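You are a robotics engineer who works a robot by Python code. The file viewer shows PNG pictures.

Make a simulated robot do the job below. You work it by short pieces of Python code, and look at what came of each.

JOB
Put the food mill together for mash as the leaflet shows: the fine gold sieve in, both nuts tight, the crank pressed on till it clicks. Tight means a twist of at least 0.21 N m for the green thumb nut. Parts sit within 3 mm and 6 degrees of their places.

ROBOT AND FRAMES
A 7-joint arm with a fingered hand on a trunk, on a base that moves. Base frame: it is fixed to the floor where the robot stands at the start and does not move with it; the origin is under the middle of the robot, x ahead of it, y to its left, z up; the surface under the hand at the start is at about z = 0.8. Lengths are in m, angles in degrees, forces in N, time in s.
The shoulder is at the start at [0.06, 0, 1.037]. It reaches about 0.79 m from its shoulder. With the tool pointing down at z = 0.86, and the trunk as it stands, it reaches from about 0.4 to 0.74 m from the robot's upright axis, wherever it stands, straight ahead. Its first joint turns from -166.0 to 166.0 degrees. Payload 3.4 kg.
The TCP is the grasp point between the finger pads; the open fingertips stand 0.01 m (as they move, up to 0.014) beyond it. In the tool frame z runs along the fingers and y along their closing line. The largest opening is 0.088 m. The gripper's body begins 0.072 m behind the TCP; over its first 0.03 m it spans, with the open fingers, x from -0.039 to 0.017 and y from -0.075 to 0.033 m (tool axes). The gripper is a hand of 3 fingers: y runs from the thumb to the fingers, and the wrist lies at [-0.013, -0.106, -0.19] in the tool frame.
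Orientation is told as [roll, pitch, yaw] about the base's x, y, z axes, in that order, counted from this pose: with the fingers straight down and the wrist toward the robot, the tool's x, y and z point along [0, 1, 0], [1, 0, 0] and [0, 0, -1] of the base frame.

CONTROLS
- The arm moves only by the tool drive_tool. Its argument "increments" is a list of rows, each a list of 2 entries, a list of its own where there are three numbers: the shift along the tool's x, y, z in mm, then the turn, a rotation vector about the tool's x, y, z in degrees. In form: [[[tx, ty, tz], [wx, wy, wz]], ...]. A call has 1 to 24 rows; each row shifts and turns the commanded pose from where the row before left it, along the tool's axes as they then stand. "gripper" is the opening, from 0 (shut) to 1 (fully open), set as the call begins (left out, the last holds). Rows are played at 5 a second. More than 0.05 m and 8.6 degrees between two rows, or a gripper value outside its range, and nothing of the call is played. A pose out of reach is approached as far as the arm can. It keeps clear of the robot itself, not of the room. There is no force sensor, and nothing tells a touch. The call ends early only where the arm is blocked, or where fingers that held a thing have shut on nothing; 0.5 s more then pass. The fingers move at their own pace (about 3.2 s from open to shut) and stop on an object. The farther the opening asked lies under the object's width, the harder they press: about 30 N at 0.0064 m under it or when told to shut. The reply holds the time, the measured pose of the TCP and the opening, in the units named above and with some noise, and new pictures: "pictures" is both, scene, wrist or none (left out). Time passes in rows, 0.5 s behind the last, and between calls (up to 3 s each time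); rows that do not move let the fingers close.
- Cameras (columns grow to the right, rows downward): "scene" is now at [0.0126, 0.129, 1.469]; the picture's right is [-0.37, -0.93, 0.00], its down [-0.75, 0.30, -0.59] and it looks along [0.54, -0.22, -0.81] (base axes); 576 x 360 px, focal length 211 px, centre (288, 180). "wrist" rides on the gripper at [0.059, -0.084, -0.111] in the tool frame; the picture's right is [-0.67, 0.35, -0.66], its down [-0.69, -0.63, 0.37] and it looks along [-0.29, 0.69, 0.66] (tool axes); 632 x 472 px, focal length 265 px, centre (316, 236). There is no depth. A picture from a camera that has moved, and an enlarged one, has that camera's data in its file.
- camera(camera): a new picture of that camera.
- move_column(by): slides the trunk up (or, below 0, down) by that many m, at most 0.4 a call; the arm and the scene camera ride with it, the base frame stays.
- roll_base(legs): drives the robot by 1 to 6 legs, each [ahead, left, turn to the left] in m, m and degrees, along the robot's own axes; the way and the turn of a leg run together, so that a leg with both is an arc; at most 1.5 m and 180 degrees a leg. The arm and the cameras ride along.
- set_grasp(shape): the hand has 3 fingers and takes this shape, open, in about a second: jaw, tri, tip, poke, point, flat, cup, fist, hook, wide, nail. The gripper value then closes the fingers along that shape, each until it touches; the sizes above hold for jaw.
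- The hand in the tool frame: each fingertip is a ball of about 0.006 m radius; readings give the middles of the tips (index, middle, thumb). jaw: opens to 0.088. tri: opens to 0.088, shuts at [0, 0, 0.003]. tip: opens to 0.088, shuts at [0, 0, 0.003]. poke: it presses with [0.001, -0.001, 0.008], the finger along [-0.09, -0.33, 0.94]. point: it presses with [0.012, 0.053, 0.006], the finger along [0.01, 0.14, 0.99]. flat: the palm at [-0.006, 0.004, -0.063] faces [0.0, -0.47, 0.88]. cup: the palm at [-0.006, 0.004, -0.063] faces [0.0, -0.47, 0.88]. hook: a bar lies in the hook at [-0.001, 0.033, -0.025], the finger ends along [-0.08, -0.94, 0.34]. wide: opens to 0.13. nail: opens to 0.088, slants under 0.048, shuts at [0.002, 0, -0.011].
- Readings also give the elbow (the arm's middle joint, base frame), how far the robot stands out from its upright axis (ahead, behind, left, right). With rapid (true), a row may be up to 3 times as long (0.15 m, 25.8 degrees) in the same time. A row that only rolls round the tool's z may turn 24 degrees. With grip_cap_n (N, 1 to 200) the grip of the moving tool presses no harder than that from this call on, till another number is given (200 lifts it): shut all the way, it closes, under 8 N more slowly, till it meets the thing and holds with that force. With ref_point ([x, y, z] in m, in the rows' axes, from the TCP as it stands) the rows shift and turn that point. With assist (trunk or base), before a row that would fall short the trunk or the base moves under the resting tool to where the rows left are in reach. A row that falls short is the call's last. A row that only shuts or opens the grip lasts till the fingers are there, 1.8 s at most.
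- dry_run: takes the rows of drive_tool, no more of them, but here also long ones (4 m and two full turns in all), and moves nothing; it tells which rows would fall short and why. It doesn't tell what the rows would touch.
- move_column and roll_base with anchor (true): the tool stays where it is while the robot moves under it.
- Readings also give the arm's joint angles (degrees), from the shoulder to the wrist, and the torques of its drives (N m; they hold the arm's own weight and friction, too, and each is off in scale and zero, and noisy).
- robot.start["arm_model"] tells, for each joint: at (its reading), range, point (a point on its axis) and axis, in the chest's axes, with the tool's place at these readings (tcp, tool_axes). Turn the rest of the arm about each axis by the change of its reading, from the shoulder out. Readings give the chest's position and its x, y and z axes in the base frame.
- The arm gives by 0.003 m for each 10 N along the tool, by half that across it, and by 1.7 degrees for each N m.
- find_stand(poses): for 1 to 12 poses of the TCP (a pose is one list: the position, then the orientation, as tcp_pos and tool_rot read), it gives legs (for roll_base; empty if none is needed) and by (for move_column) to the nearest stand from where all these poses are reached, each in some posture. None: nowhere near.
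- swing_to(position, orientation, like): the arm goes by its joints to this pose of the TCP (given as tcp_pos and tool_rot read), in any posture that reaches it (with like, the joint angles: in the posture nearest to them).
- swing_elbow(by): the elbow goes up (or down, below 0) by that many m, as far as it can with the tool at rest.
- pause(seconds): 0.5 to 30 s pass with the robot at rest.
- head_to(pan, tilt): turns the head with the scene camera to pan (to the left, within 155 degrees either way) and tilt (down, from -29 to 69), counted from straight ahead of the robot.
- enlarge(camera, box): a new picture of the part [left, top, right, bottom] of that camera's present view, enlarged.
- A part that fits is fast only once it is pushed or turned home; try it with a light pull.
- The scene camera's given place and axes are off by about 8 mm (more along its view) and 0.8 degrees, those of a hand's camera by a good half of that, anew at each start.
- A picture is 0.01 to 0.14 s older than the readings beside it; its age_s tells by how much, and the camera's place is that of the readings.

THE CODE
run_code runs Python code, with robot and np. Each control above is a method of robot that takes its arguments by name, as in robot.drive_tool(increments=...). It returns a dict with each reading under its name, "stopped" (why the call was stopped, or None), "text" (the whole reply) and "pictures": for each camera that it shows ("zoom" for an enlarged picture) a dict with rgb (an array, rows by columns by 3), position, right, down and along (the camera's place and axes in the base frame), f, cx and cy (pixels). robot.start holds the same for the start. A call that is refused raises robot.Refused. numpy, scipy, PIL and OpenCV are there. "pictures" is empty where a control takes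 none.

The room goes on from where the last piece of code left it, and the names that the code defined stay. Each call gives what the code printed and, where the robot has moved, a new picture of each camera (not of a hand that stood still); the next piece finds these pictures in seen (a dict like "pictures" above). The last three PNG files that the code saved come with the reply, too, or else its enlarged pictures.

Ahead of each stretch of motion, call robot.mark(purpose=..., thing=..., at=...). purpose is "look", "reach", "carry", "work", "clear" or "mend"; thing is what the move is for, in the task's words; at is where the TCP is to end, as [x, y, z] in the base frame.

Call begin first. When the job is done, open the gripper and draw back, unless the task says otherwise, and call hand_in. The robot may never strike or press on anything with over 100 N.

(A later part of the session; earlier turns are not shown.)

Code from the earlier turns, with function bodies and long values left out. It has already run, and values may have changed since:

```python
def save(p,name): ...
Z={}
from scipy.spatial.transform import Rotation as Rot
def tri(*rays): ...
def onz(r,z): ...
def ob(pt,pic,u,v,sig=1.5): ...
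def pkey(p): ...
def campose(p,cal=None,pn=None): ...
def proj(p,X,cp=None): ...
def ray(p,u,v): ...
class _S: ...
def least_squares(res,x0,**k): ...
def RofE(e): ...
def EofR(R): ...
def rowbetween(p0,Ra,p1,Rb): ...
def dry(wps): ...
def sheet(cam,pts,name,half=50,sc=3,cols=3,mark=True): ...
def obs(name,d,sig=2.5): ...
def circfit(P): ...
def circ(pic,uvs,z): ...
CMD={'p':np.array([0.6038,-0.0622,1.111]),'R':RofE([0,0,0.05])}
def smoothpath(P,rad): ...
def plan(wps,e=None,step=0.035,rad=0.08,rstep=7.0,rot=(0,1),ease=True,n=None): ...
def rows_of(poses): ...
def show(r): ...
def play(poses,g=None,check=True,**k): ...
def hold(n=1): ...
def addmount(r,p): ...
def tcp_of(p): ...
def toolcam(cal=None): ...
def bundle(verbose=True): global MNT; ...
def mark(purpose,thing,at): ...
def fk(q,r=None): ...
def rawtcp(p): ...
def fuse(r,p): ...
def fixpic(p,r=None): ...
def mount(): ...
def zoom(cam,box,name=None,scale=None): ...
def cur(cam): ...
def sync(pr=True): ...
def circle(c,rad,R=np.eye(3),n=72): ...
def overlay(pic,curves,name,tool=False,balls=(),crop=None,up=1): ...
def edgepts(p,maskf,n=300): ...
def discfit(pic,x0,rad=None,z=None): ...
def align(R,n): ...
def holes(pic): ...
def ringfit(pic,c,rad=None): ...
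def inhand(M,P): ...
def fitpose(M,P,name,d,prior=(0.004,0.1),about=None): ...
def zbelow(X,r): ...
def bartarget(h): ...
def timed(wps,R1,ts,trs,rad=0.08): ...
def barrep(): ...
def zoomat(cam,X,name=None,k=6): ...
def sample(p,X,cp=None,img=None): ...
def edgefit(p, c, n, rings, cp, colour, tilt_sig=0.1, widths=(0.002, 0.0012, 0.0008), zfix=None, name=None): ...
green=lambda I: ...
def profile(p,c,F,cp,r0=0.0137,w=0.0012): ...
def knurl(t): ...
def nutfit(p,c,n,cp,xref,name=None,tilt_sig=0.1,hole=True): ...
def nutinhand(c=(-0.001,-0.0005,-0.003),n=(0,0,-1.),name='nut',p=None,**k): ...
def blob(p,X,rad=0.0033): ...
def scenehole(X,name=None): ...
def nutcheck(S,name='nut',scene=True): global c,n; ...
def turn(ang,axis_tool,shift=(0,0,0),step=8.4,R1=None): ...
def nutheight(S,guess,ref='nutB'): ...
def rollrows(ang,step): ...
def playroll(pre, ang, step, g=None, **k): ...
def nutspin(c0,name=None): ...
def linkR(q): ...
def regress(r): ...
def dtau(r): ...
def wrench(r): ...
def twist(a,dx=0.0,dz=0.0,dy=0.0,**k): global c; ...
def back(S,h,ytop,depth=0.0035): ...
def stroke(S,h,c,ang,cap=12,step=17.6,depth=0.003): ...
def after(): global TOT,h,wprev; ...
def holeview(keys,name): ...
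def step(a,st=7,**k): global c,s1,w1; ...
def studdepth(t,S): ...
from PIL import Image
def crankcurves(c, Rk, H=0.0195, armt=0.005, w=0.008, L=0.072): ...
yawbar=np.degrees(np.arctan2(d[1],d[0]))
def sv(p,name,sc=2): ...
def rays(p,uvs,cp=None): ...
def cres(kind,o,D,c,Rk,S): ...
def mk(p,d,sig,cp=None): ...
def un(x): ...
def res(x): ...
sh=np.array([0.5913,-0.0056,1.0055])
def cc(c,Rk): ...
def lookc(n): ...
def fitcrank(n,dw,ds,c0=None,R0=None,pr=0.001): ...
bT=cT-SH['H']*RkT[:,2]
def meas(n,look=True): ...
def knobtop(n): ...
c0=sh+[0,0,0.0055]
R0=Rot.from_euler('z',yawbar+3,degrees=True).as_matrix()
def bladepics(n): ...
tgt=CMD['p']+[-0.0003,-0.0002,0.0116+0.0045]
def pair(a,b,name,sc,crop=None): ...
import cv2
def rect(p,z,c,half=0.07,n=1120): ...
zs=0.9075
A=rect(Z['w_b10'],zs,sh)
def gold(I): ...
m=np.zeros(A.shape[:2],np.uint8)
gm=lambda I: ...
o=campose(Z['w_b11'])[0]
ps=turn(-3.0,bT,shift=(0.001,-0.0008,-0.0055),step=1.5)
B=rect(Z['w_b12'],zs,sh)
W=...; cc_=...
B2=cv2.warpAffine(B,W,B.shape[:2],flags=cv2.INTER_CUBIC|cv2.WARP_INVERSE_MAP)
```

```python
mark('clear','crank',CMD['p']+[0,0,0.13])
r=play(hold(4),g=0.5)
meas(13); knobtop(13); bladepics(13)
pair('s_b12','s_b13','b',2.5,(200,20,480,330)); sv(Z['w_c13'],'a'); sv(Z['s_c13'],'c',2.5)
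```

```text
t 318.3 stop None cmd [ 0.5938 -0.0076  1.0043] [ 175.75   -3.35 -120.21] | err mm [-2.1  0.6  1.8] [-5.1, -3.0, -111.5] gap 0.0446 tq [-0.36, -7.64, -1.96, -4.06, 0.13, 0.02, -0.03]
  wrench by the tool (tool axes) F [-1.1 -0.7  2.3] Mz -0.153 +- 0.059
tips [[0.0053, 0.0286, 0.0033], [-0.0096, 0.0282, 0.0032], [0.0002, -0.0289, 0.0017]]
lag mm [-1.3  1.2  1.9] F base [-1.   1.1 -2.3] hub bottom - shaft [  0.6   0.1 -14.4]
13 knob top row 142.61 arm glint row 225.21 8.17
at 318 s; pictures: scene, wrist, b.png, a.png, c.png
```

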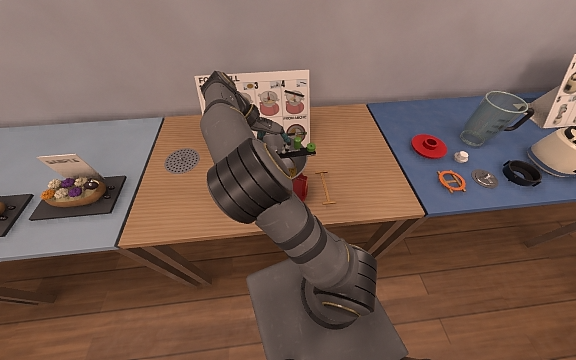

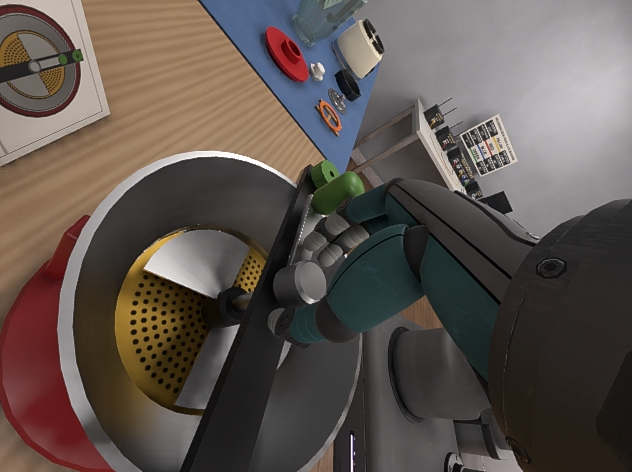

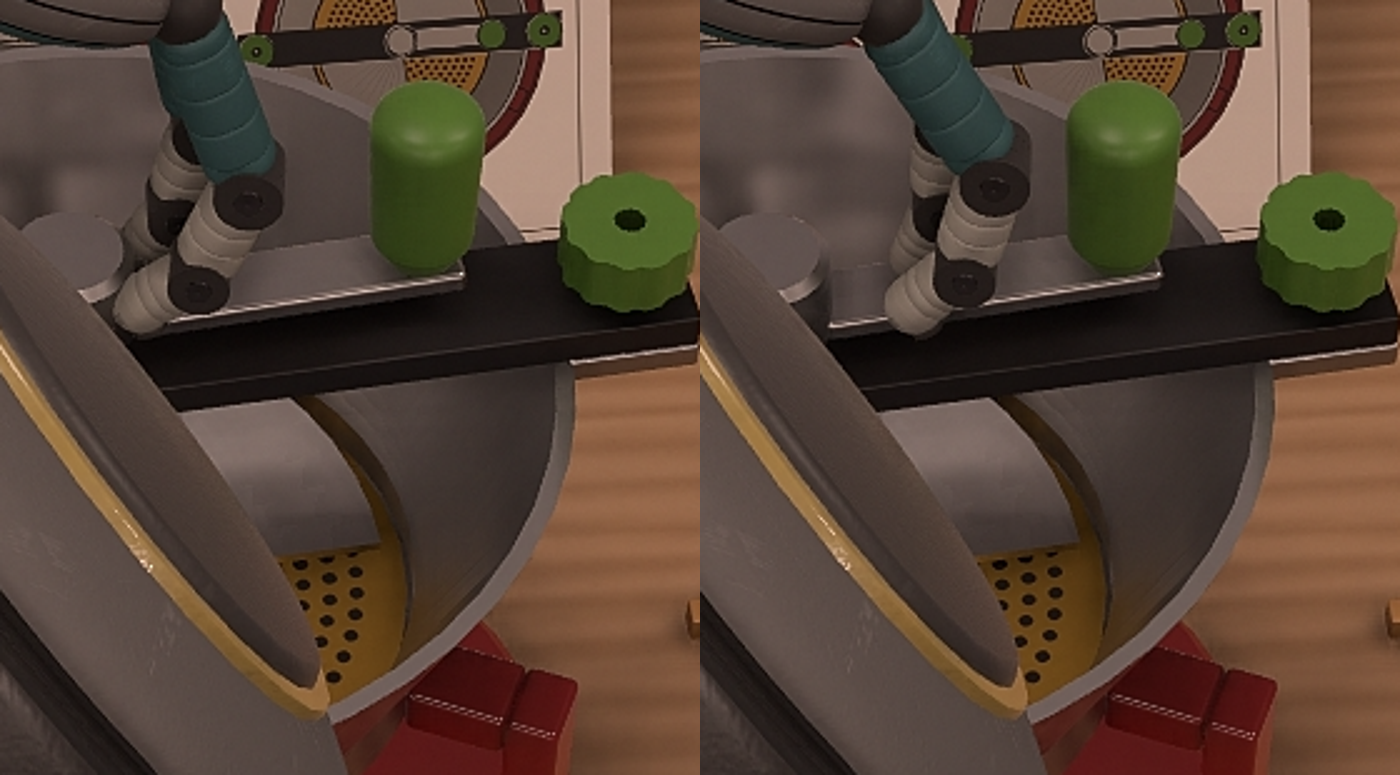

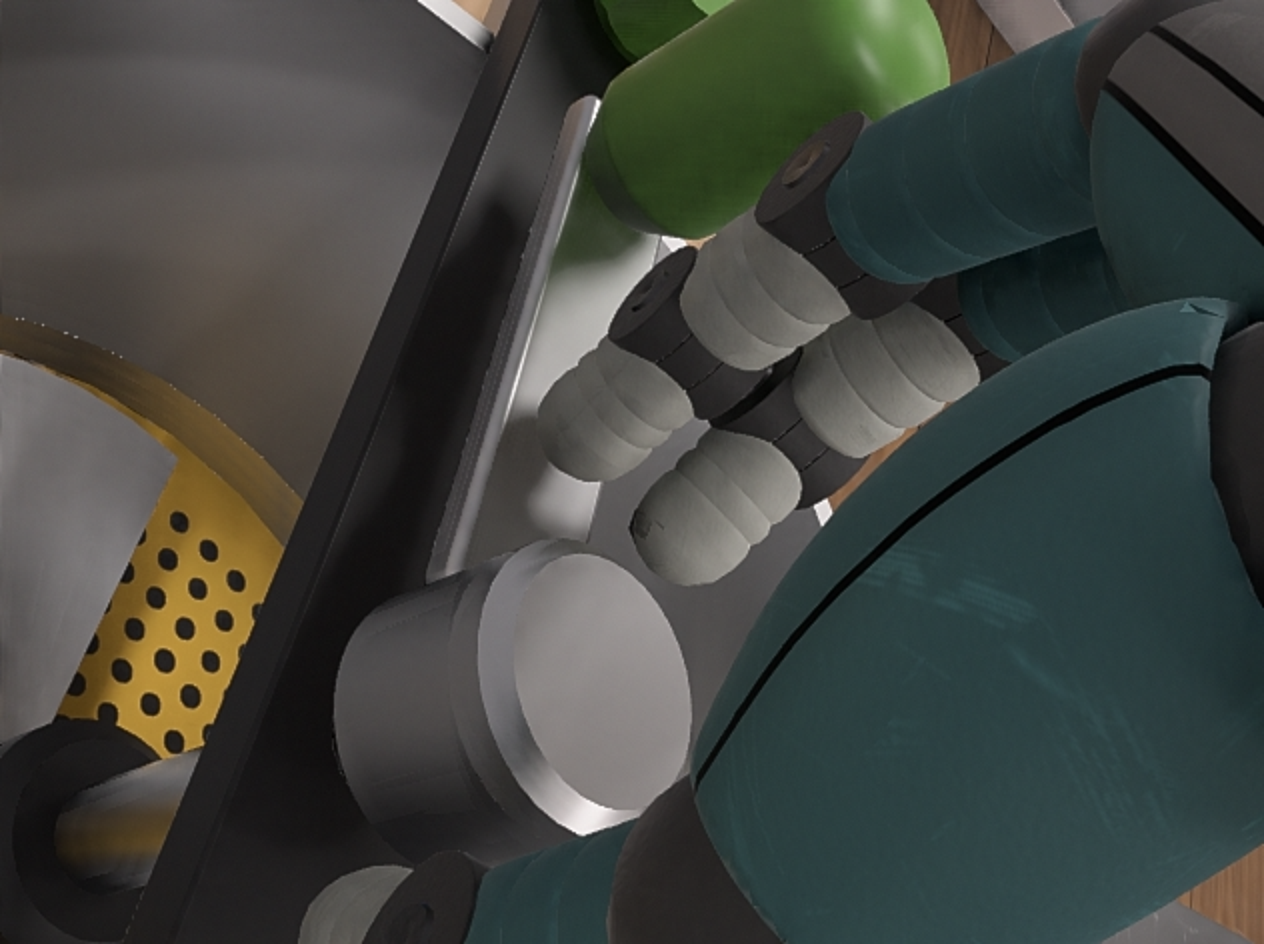

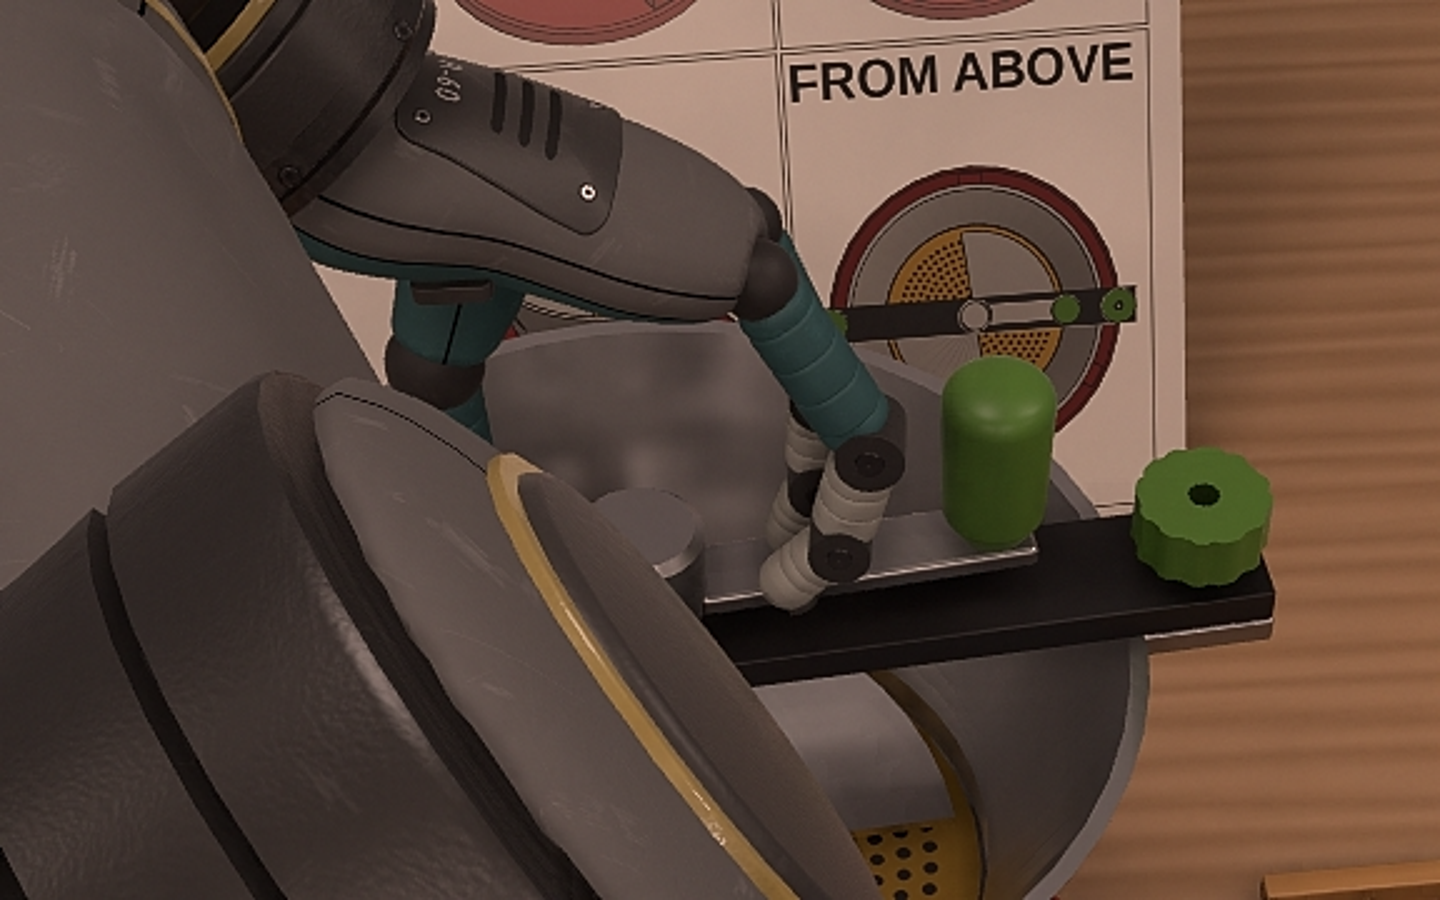

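```python
end=CMD['p']+[-0.03,0.01,0.15]
mark('clear','crank',end)
ps=plan([CMD['p']+[0,0.003,0.07],end],None,step=0.03,rad=0.05)
print([np.round(p_-CMD['p'],3).tolist() for p_,_ in ps])
print(robot.dry_run(increments=rows_of(ps))['text'])
k=next(i for i,(p_,_) in enumerate(ps) if p_[2]-CMD['p'][2]>0.042)+1
r=play(ps[:k]); r=play(ps[k:]+[ps[-1]],g=1.0,pictures='both')
sync(); wrench(r)
p=zoom('wrist',[100,200,320,420]); Z['w_c14']=p; sv(p,'a')
q=zoomat('scene',sh+[0,-0.02,0.0],'s_c14'); sv(q,'b',2.5)
sv(cur('scene'),'c',2)
```

```text
[[0.0, 0.0, 0.009], [-0.0, 0.001, 0.026], [-0.002, 0.002, 0.051], [-0.006, 0.004, 0.077], [-0.012, 0.006, 0.102], [-0.021, 0.008, 0.126], [-0.027, 0.009, 0.142], [-0.03, 0.01, 0.15]]
every row is in reach
fingertips at the last pose, as now bent (base frame): [[0.557, -0.026, 1.152], [0.543, -0.019, 1.154], [0.573, 0.03, 1.151]]
t 319.5 stop None cmd [ 0.5921 -0.0052  1.0557] [ 175.75   -3.35 -120.21] | err mm [-0.1  0.2  2.1] [-5.2, -2.8, -111.5] gap 0.044 tq [0.57, -7.89, -2.54, -4.57, -0.42, 0.29, -0.01]
t 321.1 stop None cmd [0.5638 0.0024 1.1543] [ 175.75   -3.35 -120.21] | err mm [-0.2  0.6  0.4] [-5.0, -2.7, -111.5] gap 0.0819 tq [-0.22, -6.91, -2.56, -4.25, -0.32, 0.22, -0.02]
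sync [0.5637 0.0031 1.1547] [ 175.45   -3.43 -120.08] d [-0.2  0.7  0.4] trio [[0.4, 0.3, -0.1], [-0.1, -0.1, 0.0], [-1.1, -1.8, -0.3]]
  wrench by the tool (tool axes) F [-1.8  0.8  0.6] Mz -0.163 +- 0.062
at 323 s; pictures: scene, wrist, a.png, b.png, c.png
```

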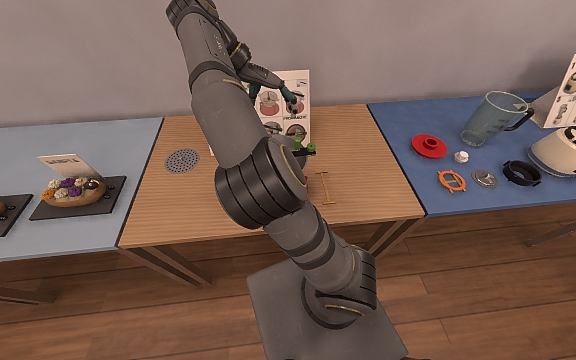

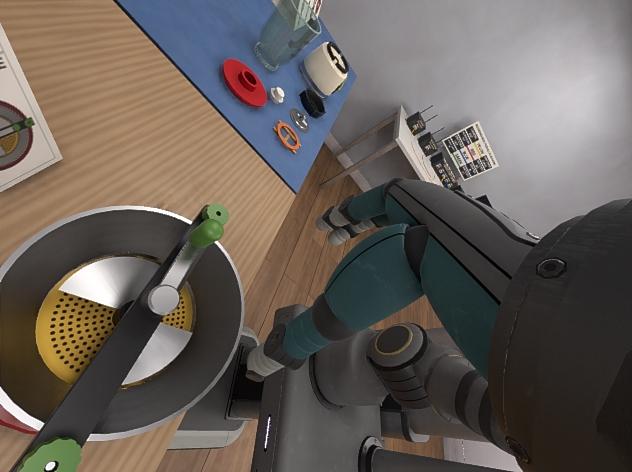

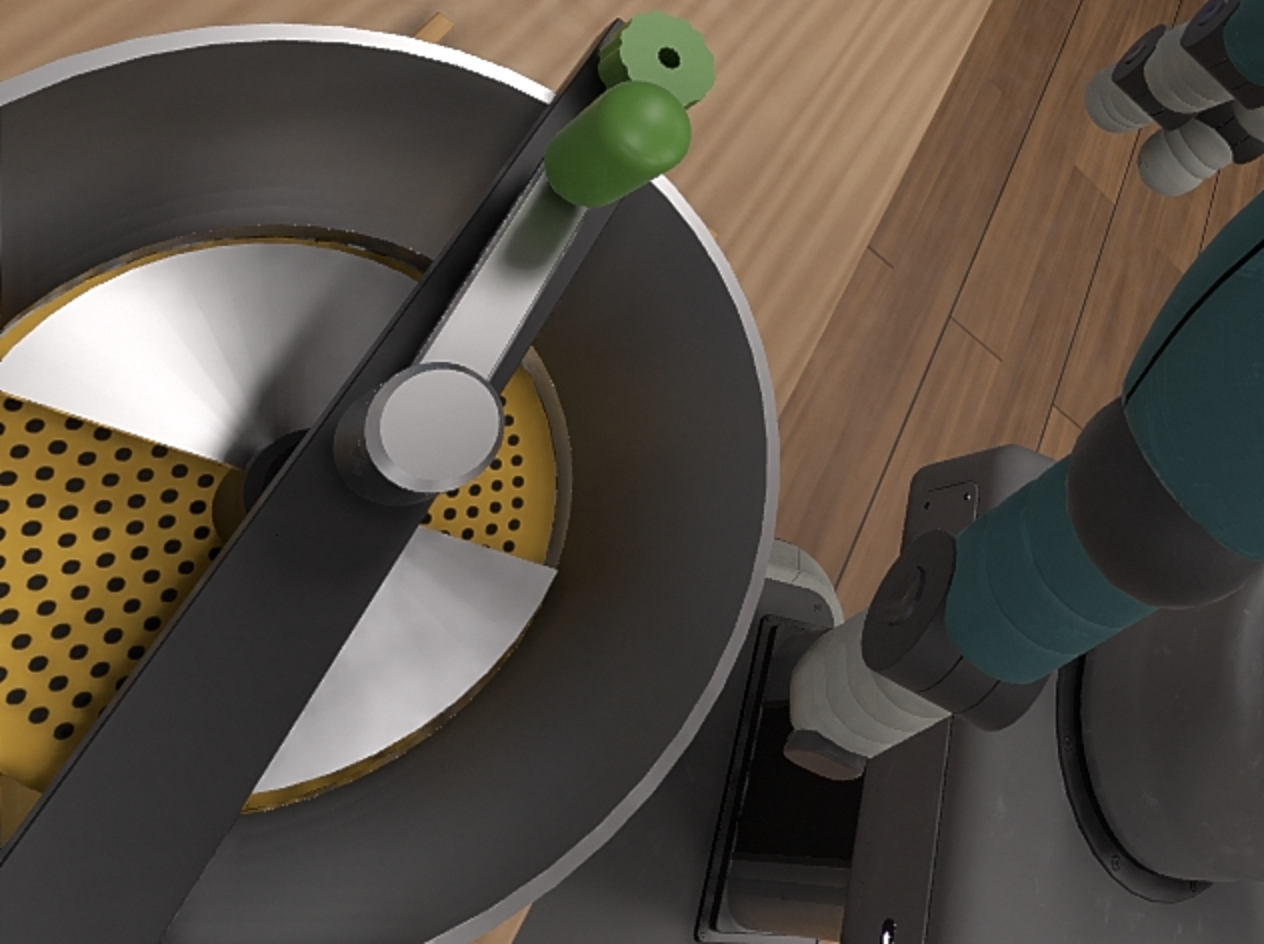

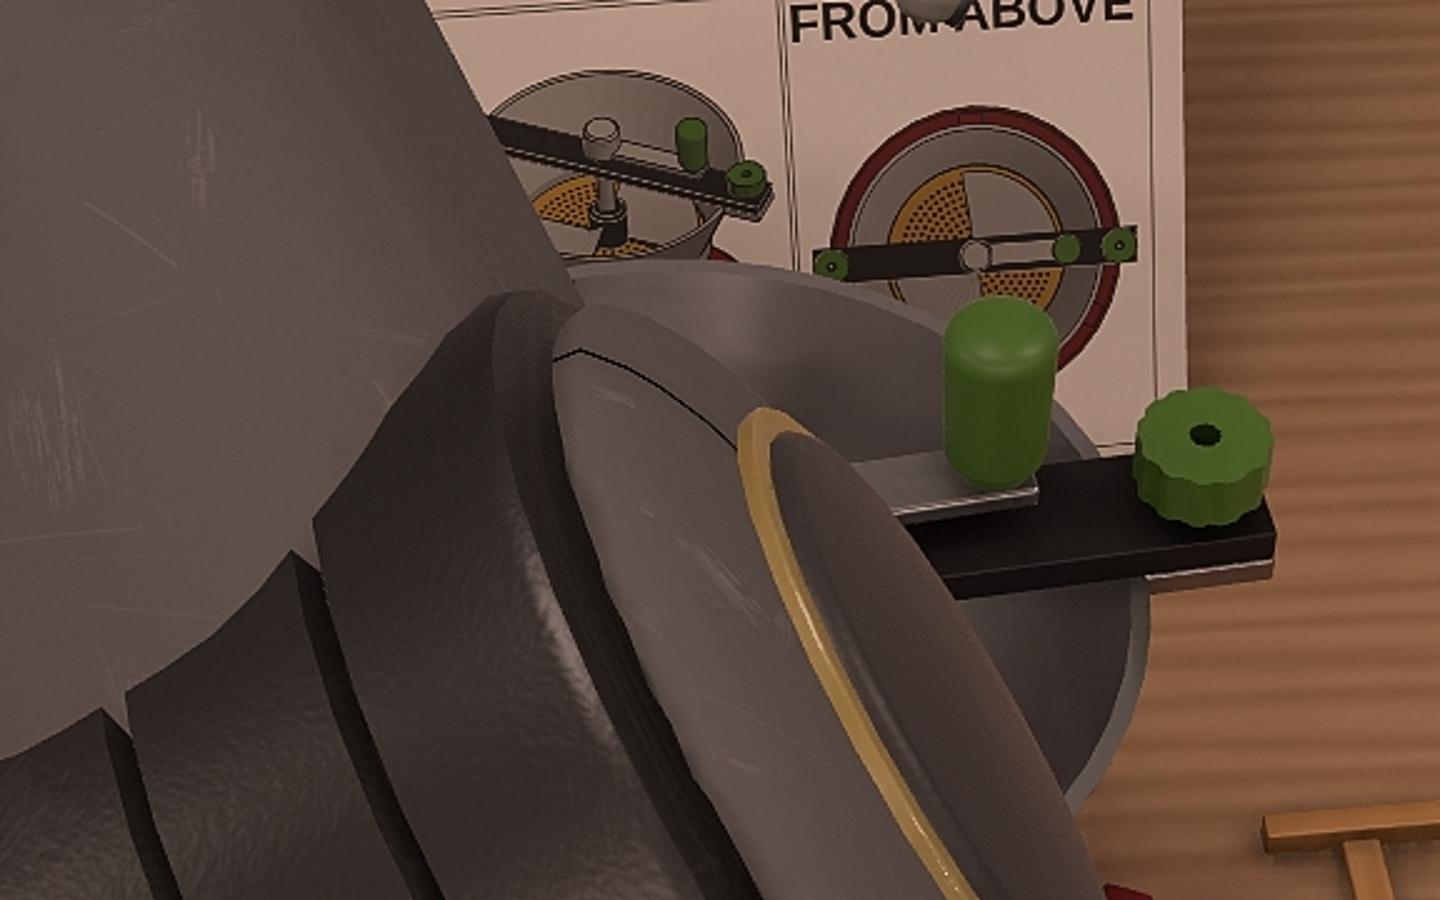

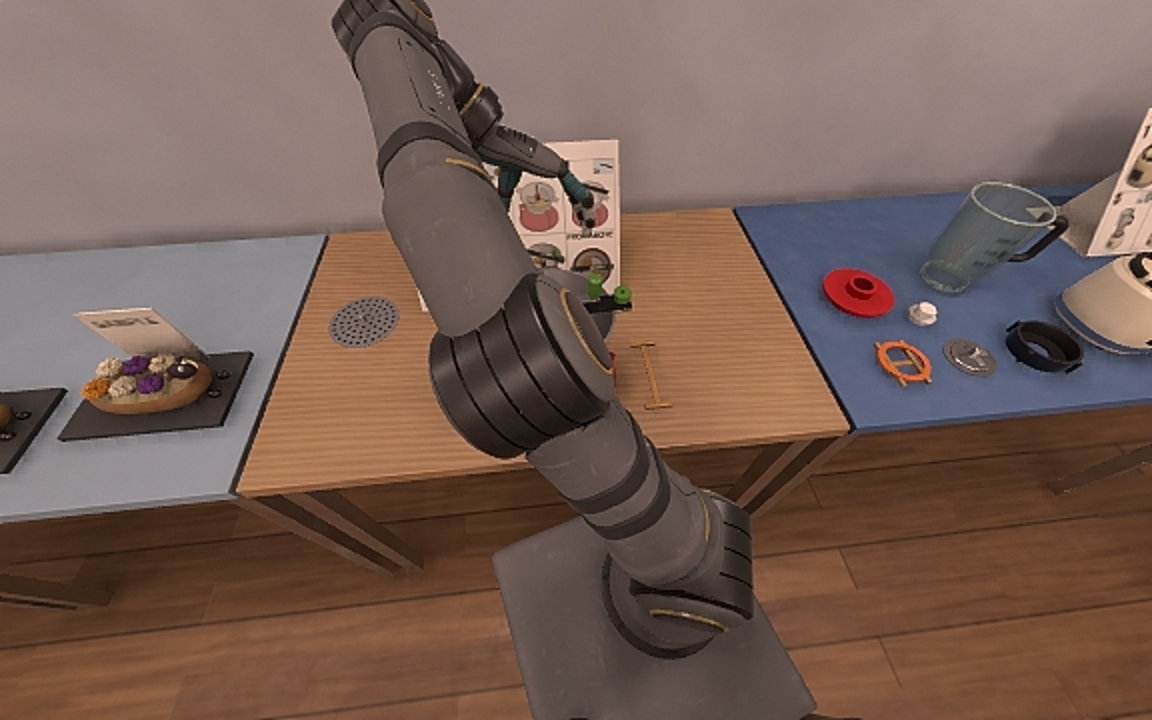

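```python
cF,RF=fitcrank(14,{'top':[(379,425),(442,370),(500,425),(436,481)],'cham':[(364,430),(440,362),(432,493)],'bot':[(333,445)],'knob':[(640,81),(692,132),(544,165),(592,208),(590,107),(655,178)]},{'knob':[(1000,296),(943,345),(1058,345),(945,440),(1050,440),(994,488)],'armR':[(915,522),(1035,504)]},c0,Rot.from_euler('z',yawbar,degrees=True).as_matrix(),0.002)
print('tilt deg',np.degrees(np.arccos(RF[2,2])),'bar yaw',yawbar)
sheet('wrist',['nutL2','nutR2'],'fin',half=150,sc=1,cols=2)
print(robot.camera(camera='wrist')['text'])
```

```text
cost 4.5 shift [-0.72  1.73  1.03] rot [0.02 0.07 1.78] +- [0.82 0.55 0.25] scene off [-0.4 -0.9 -0. ]
top [ 0.5906 -0.0039  1.012 ] bottom-shaft mm [ -0.71   1.75 -13.22] up [-0.0006 -0.0011  1.    ] yaw -99.9
tilt deg 0.07161682536316456 bar yaw -101.64460923670848
fin nutL2 [149.6 150.2]
fin nutR2 [450.2 149.8]
taken
at 326 s; pictures: fin.png
```

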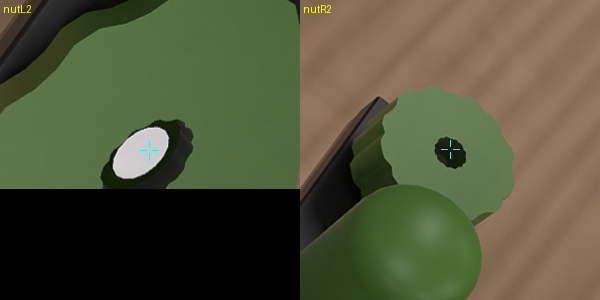

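Request:
hand_in()

```text
Handed in.
```

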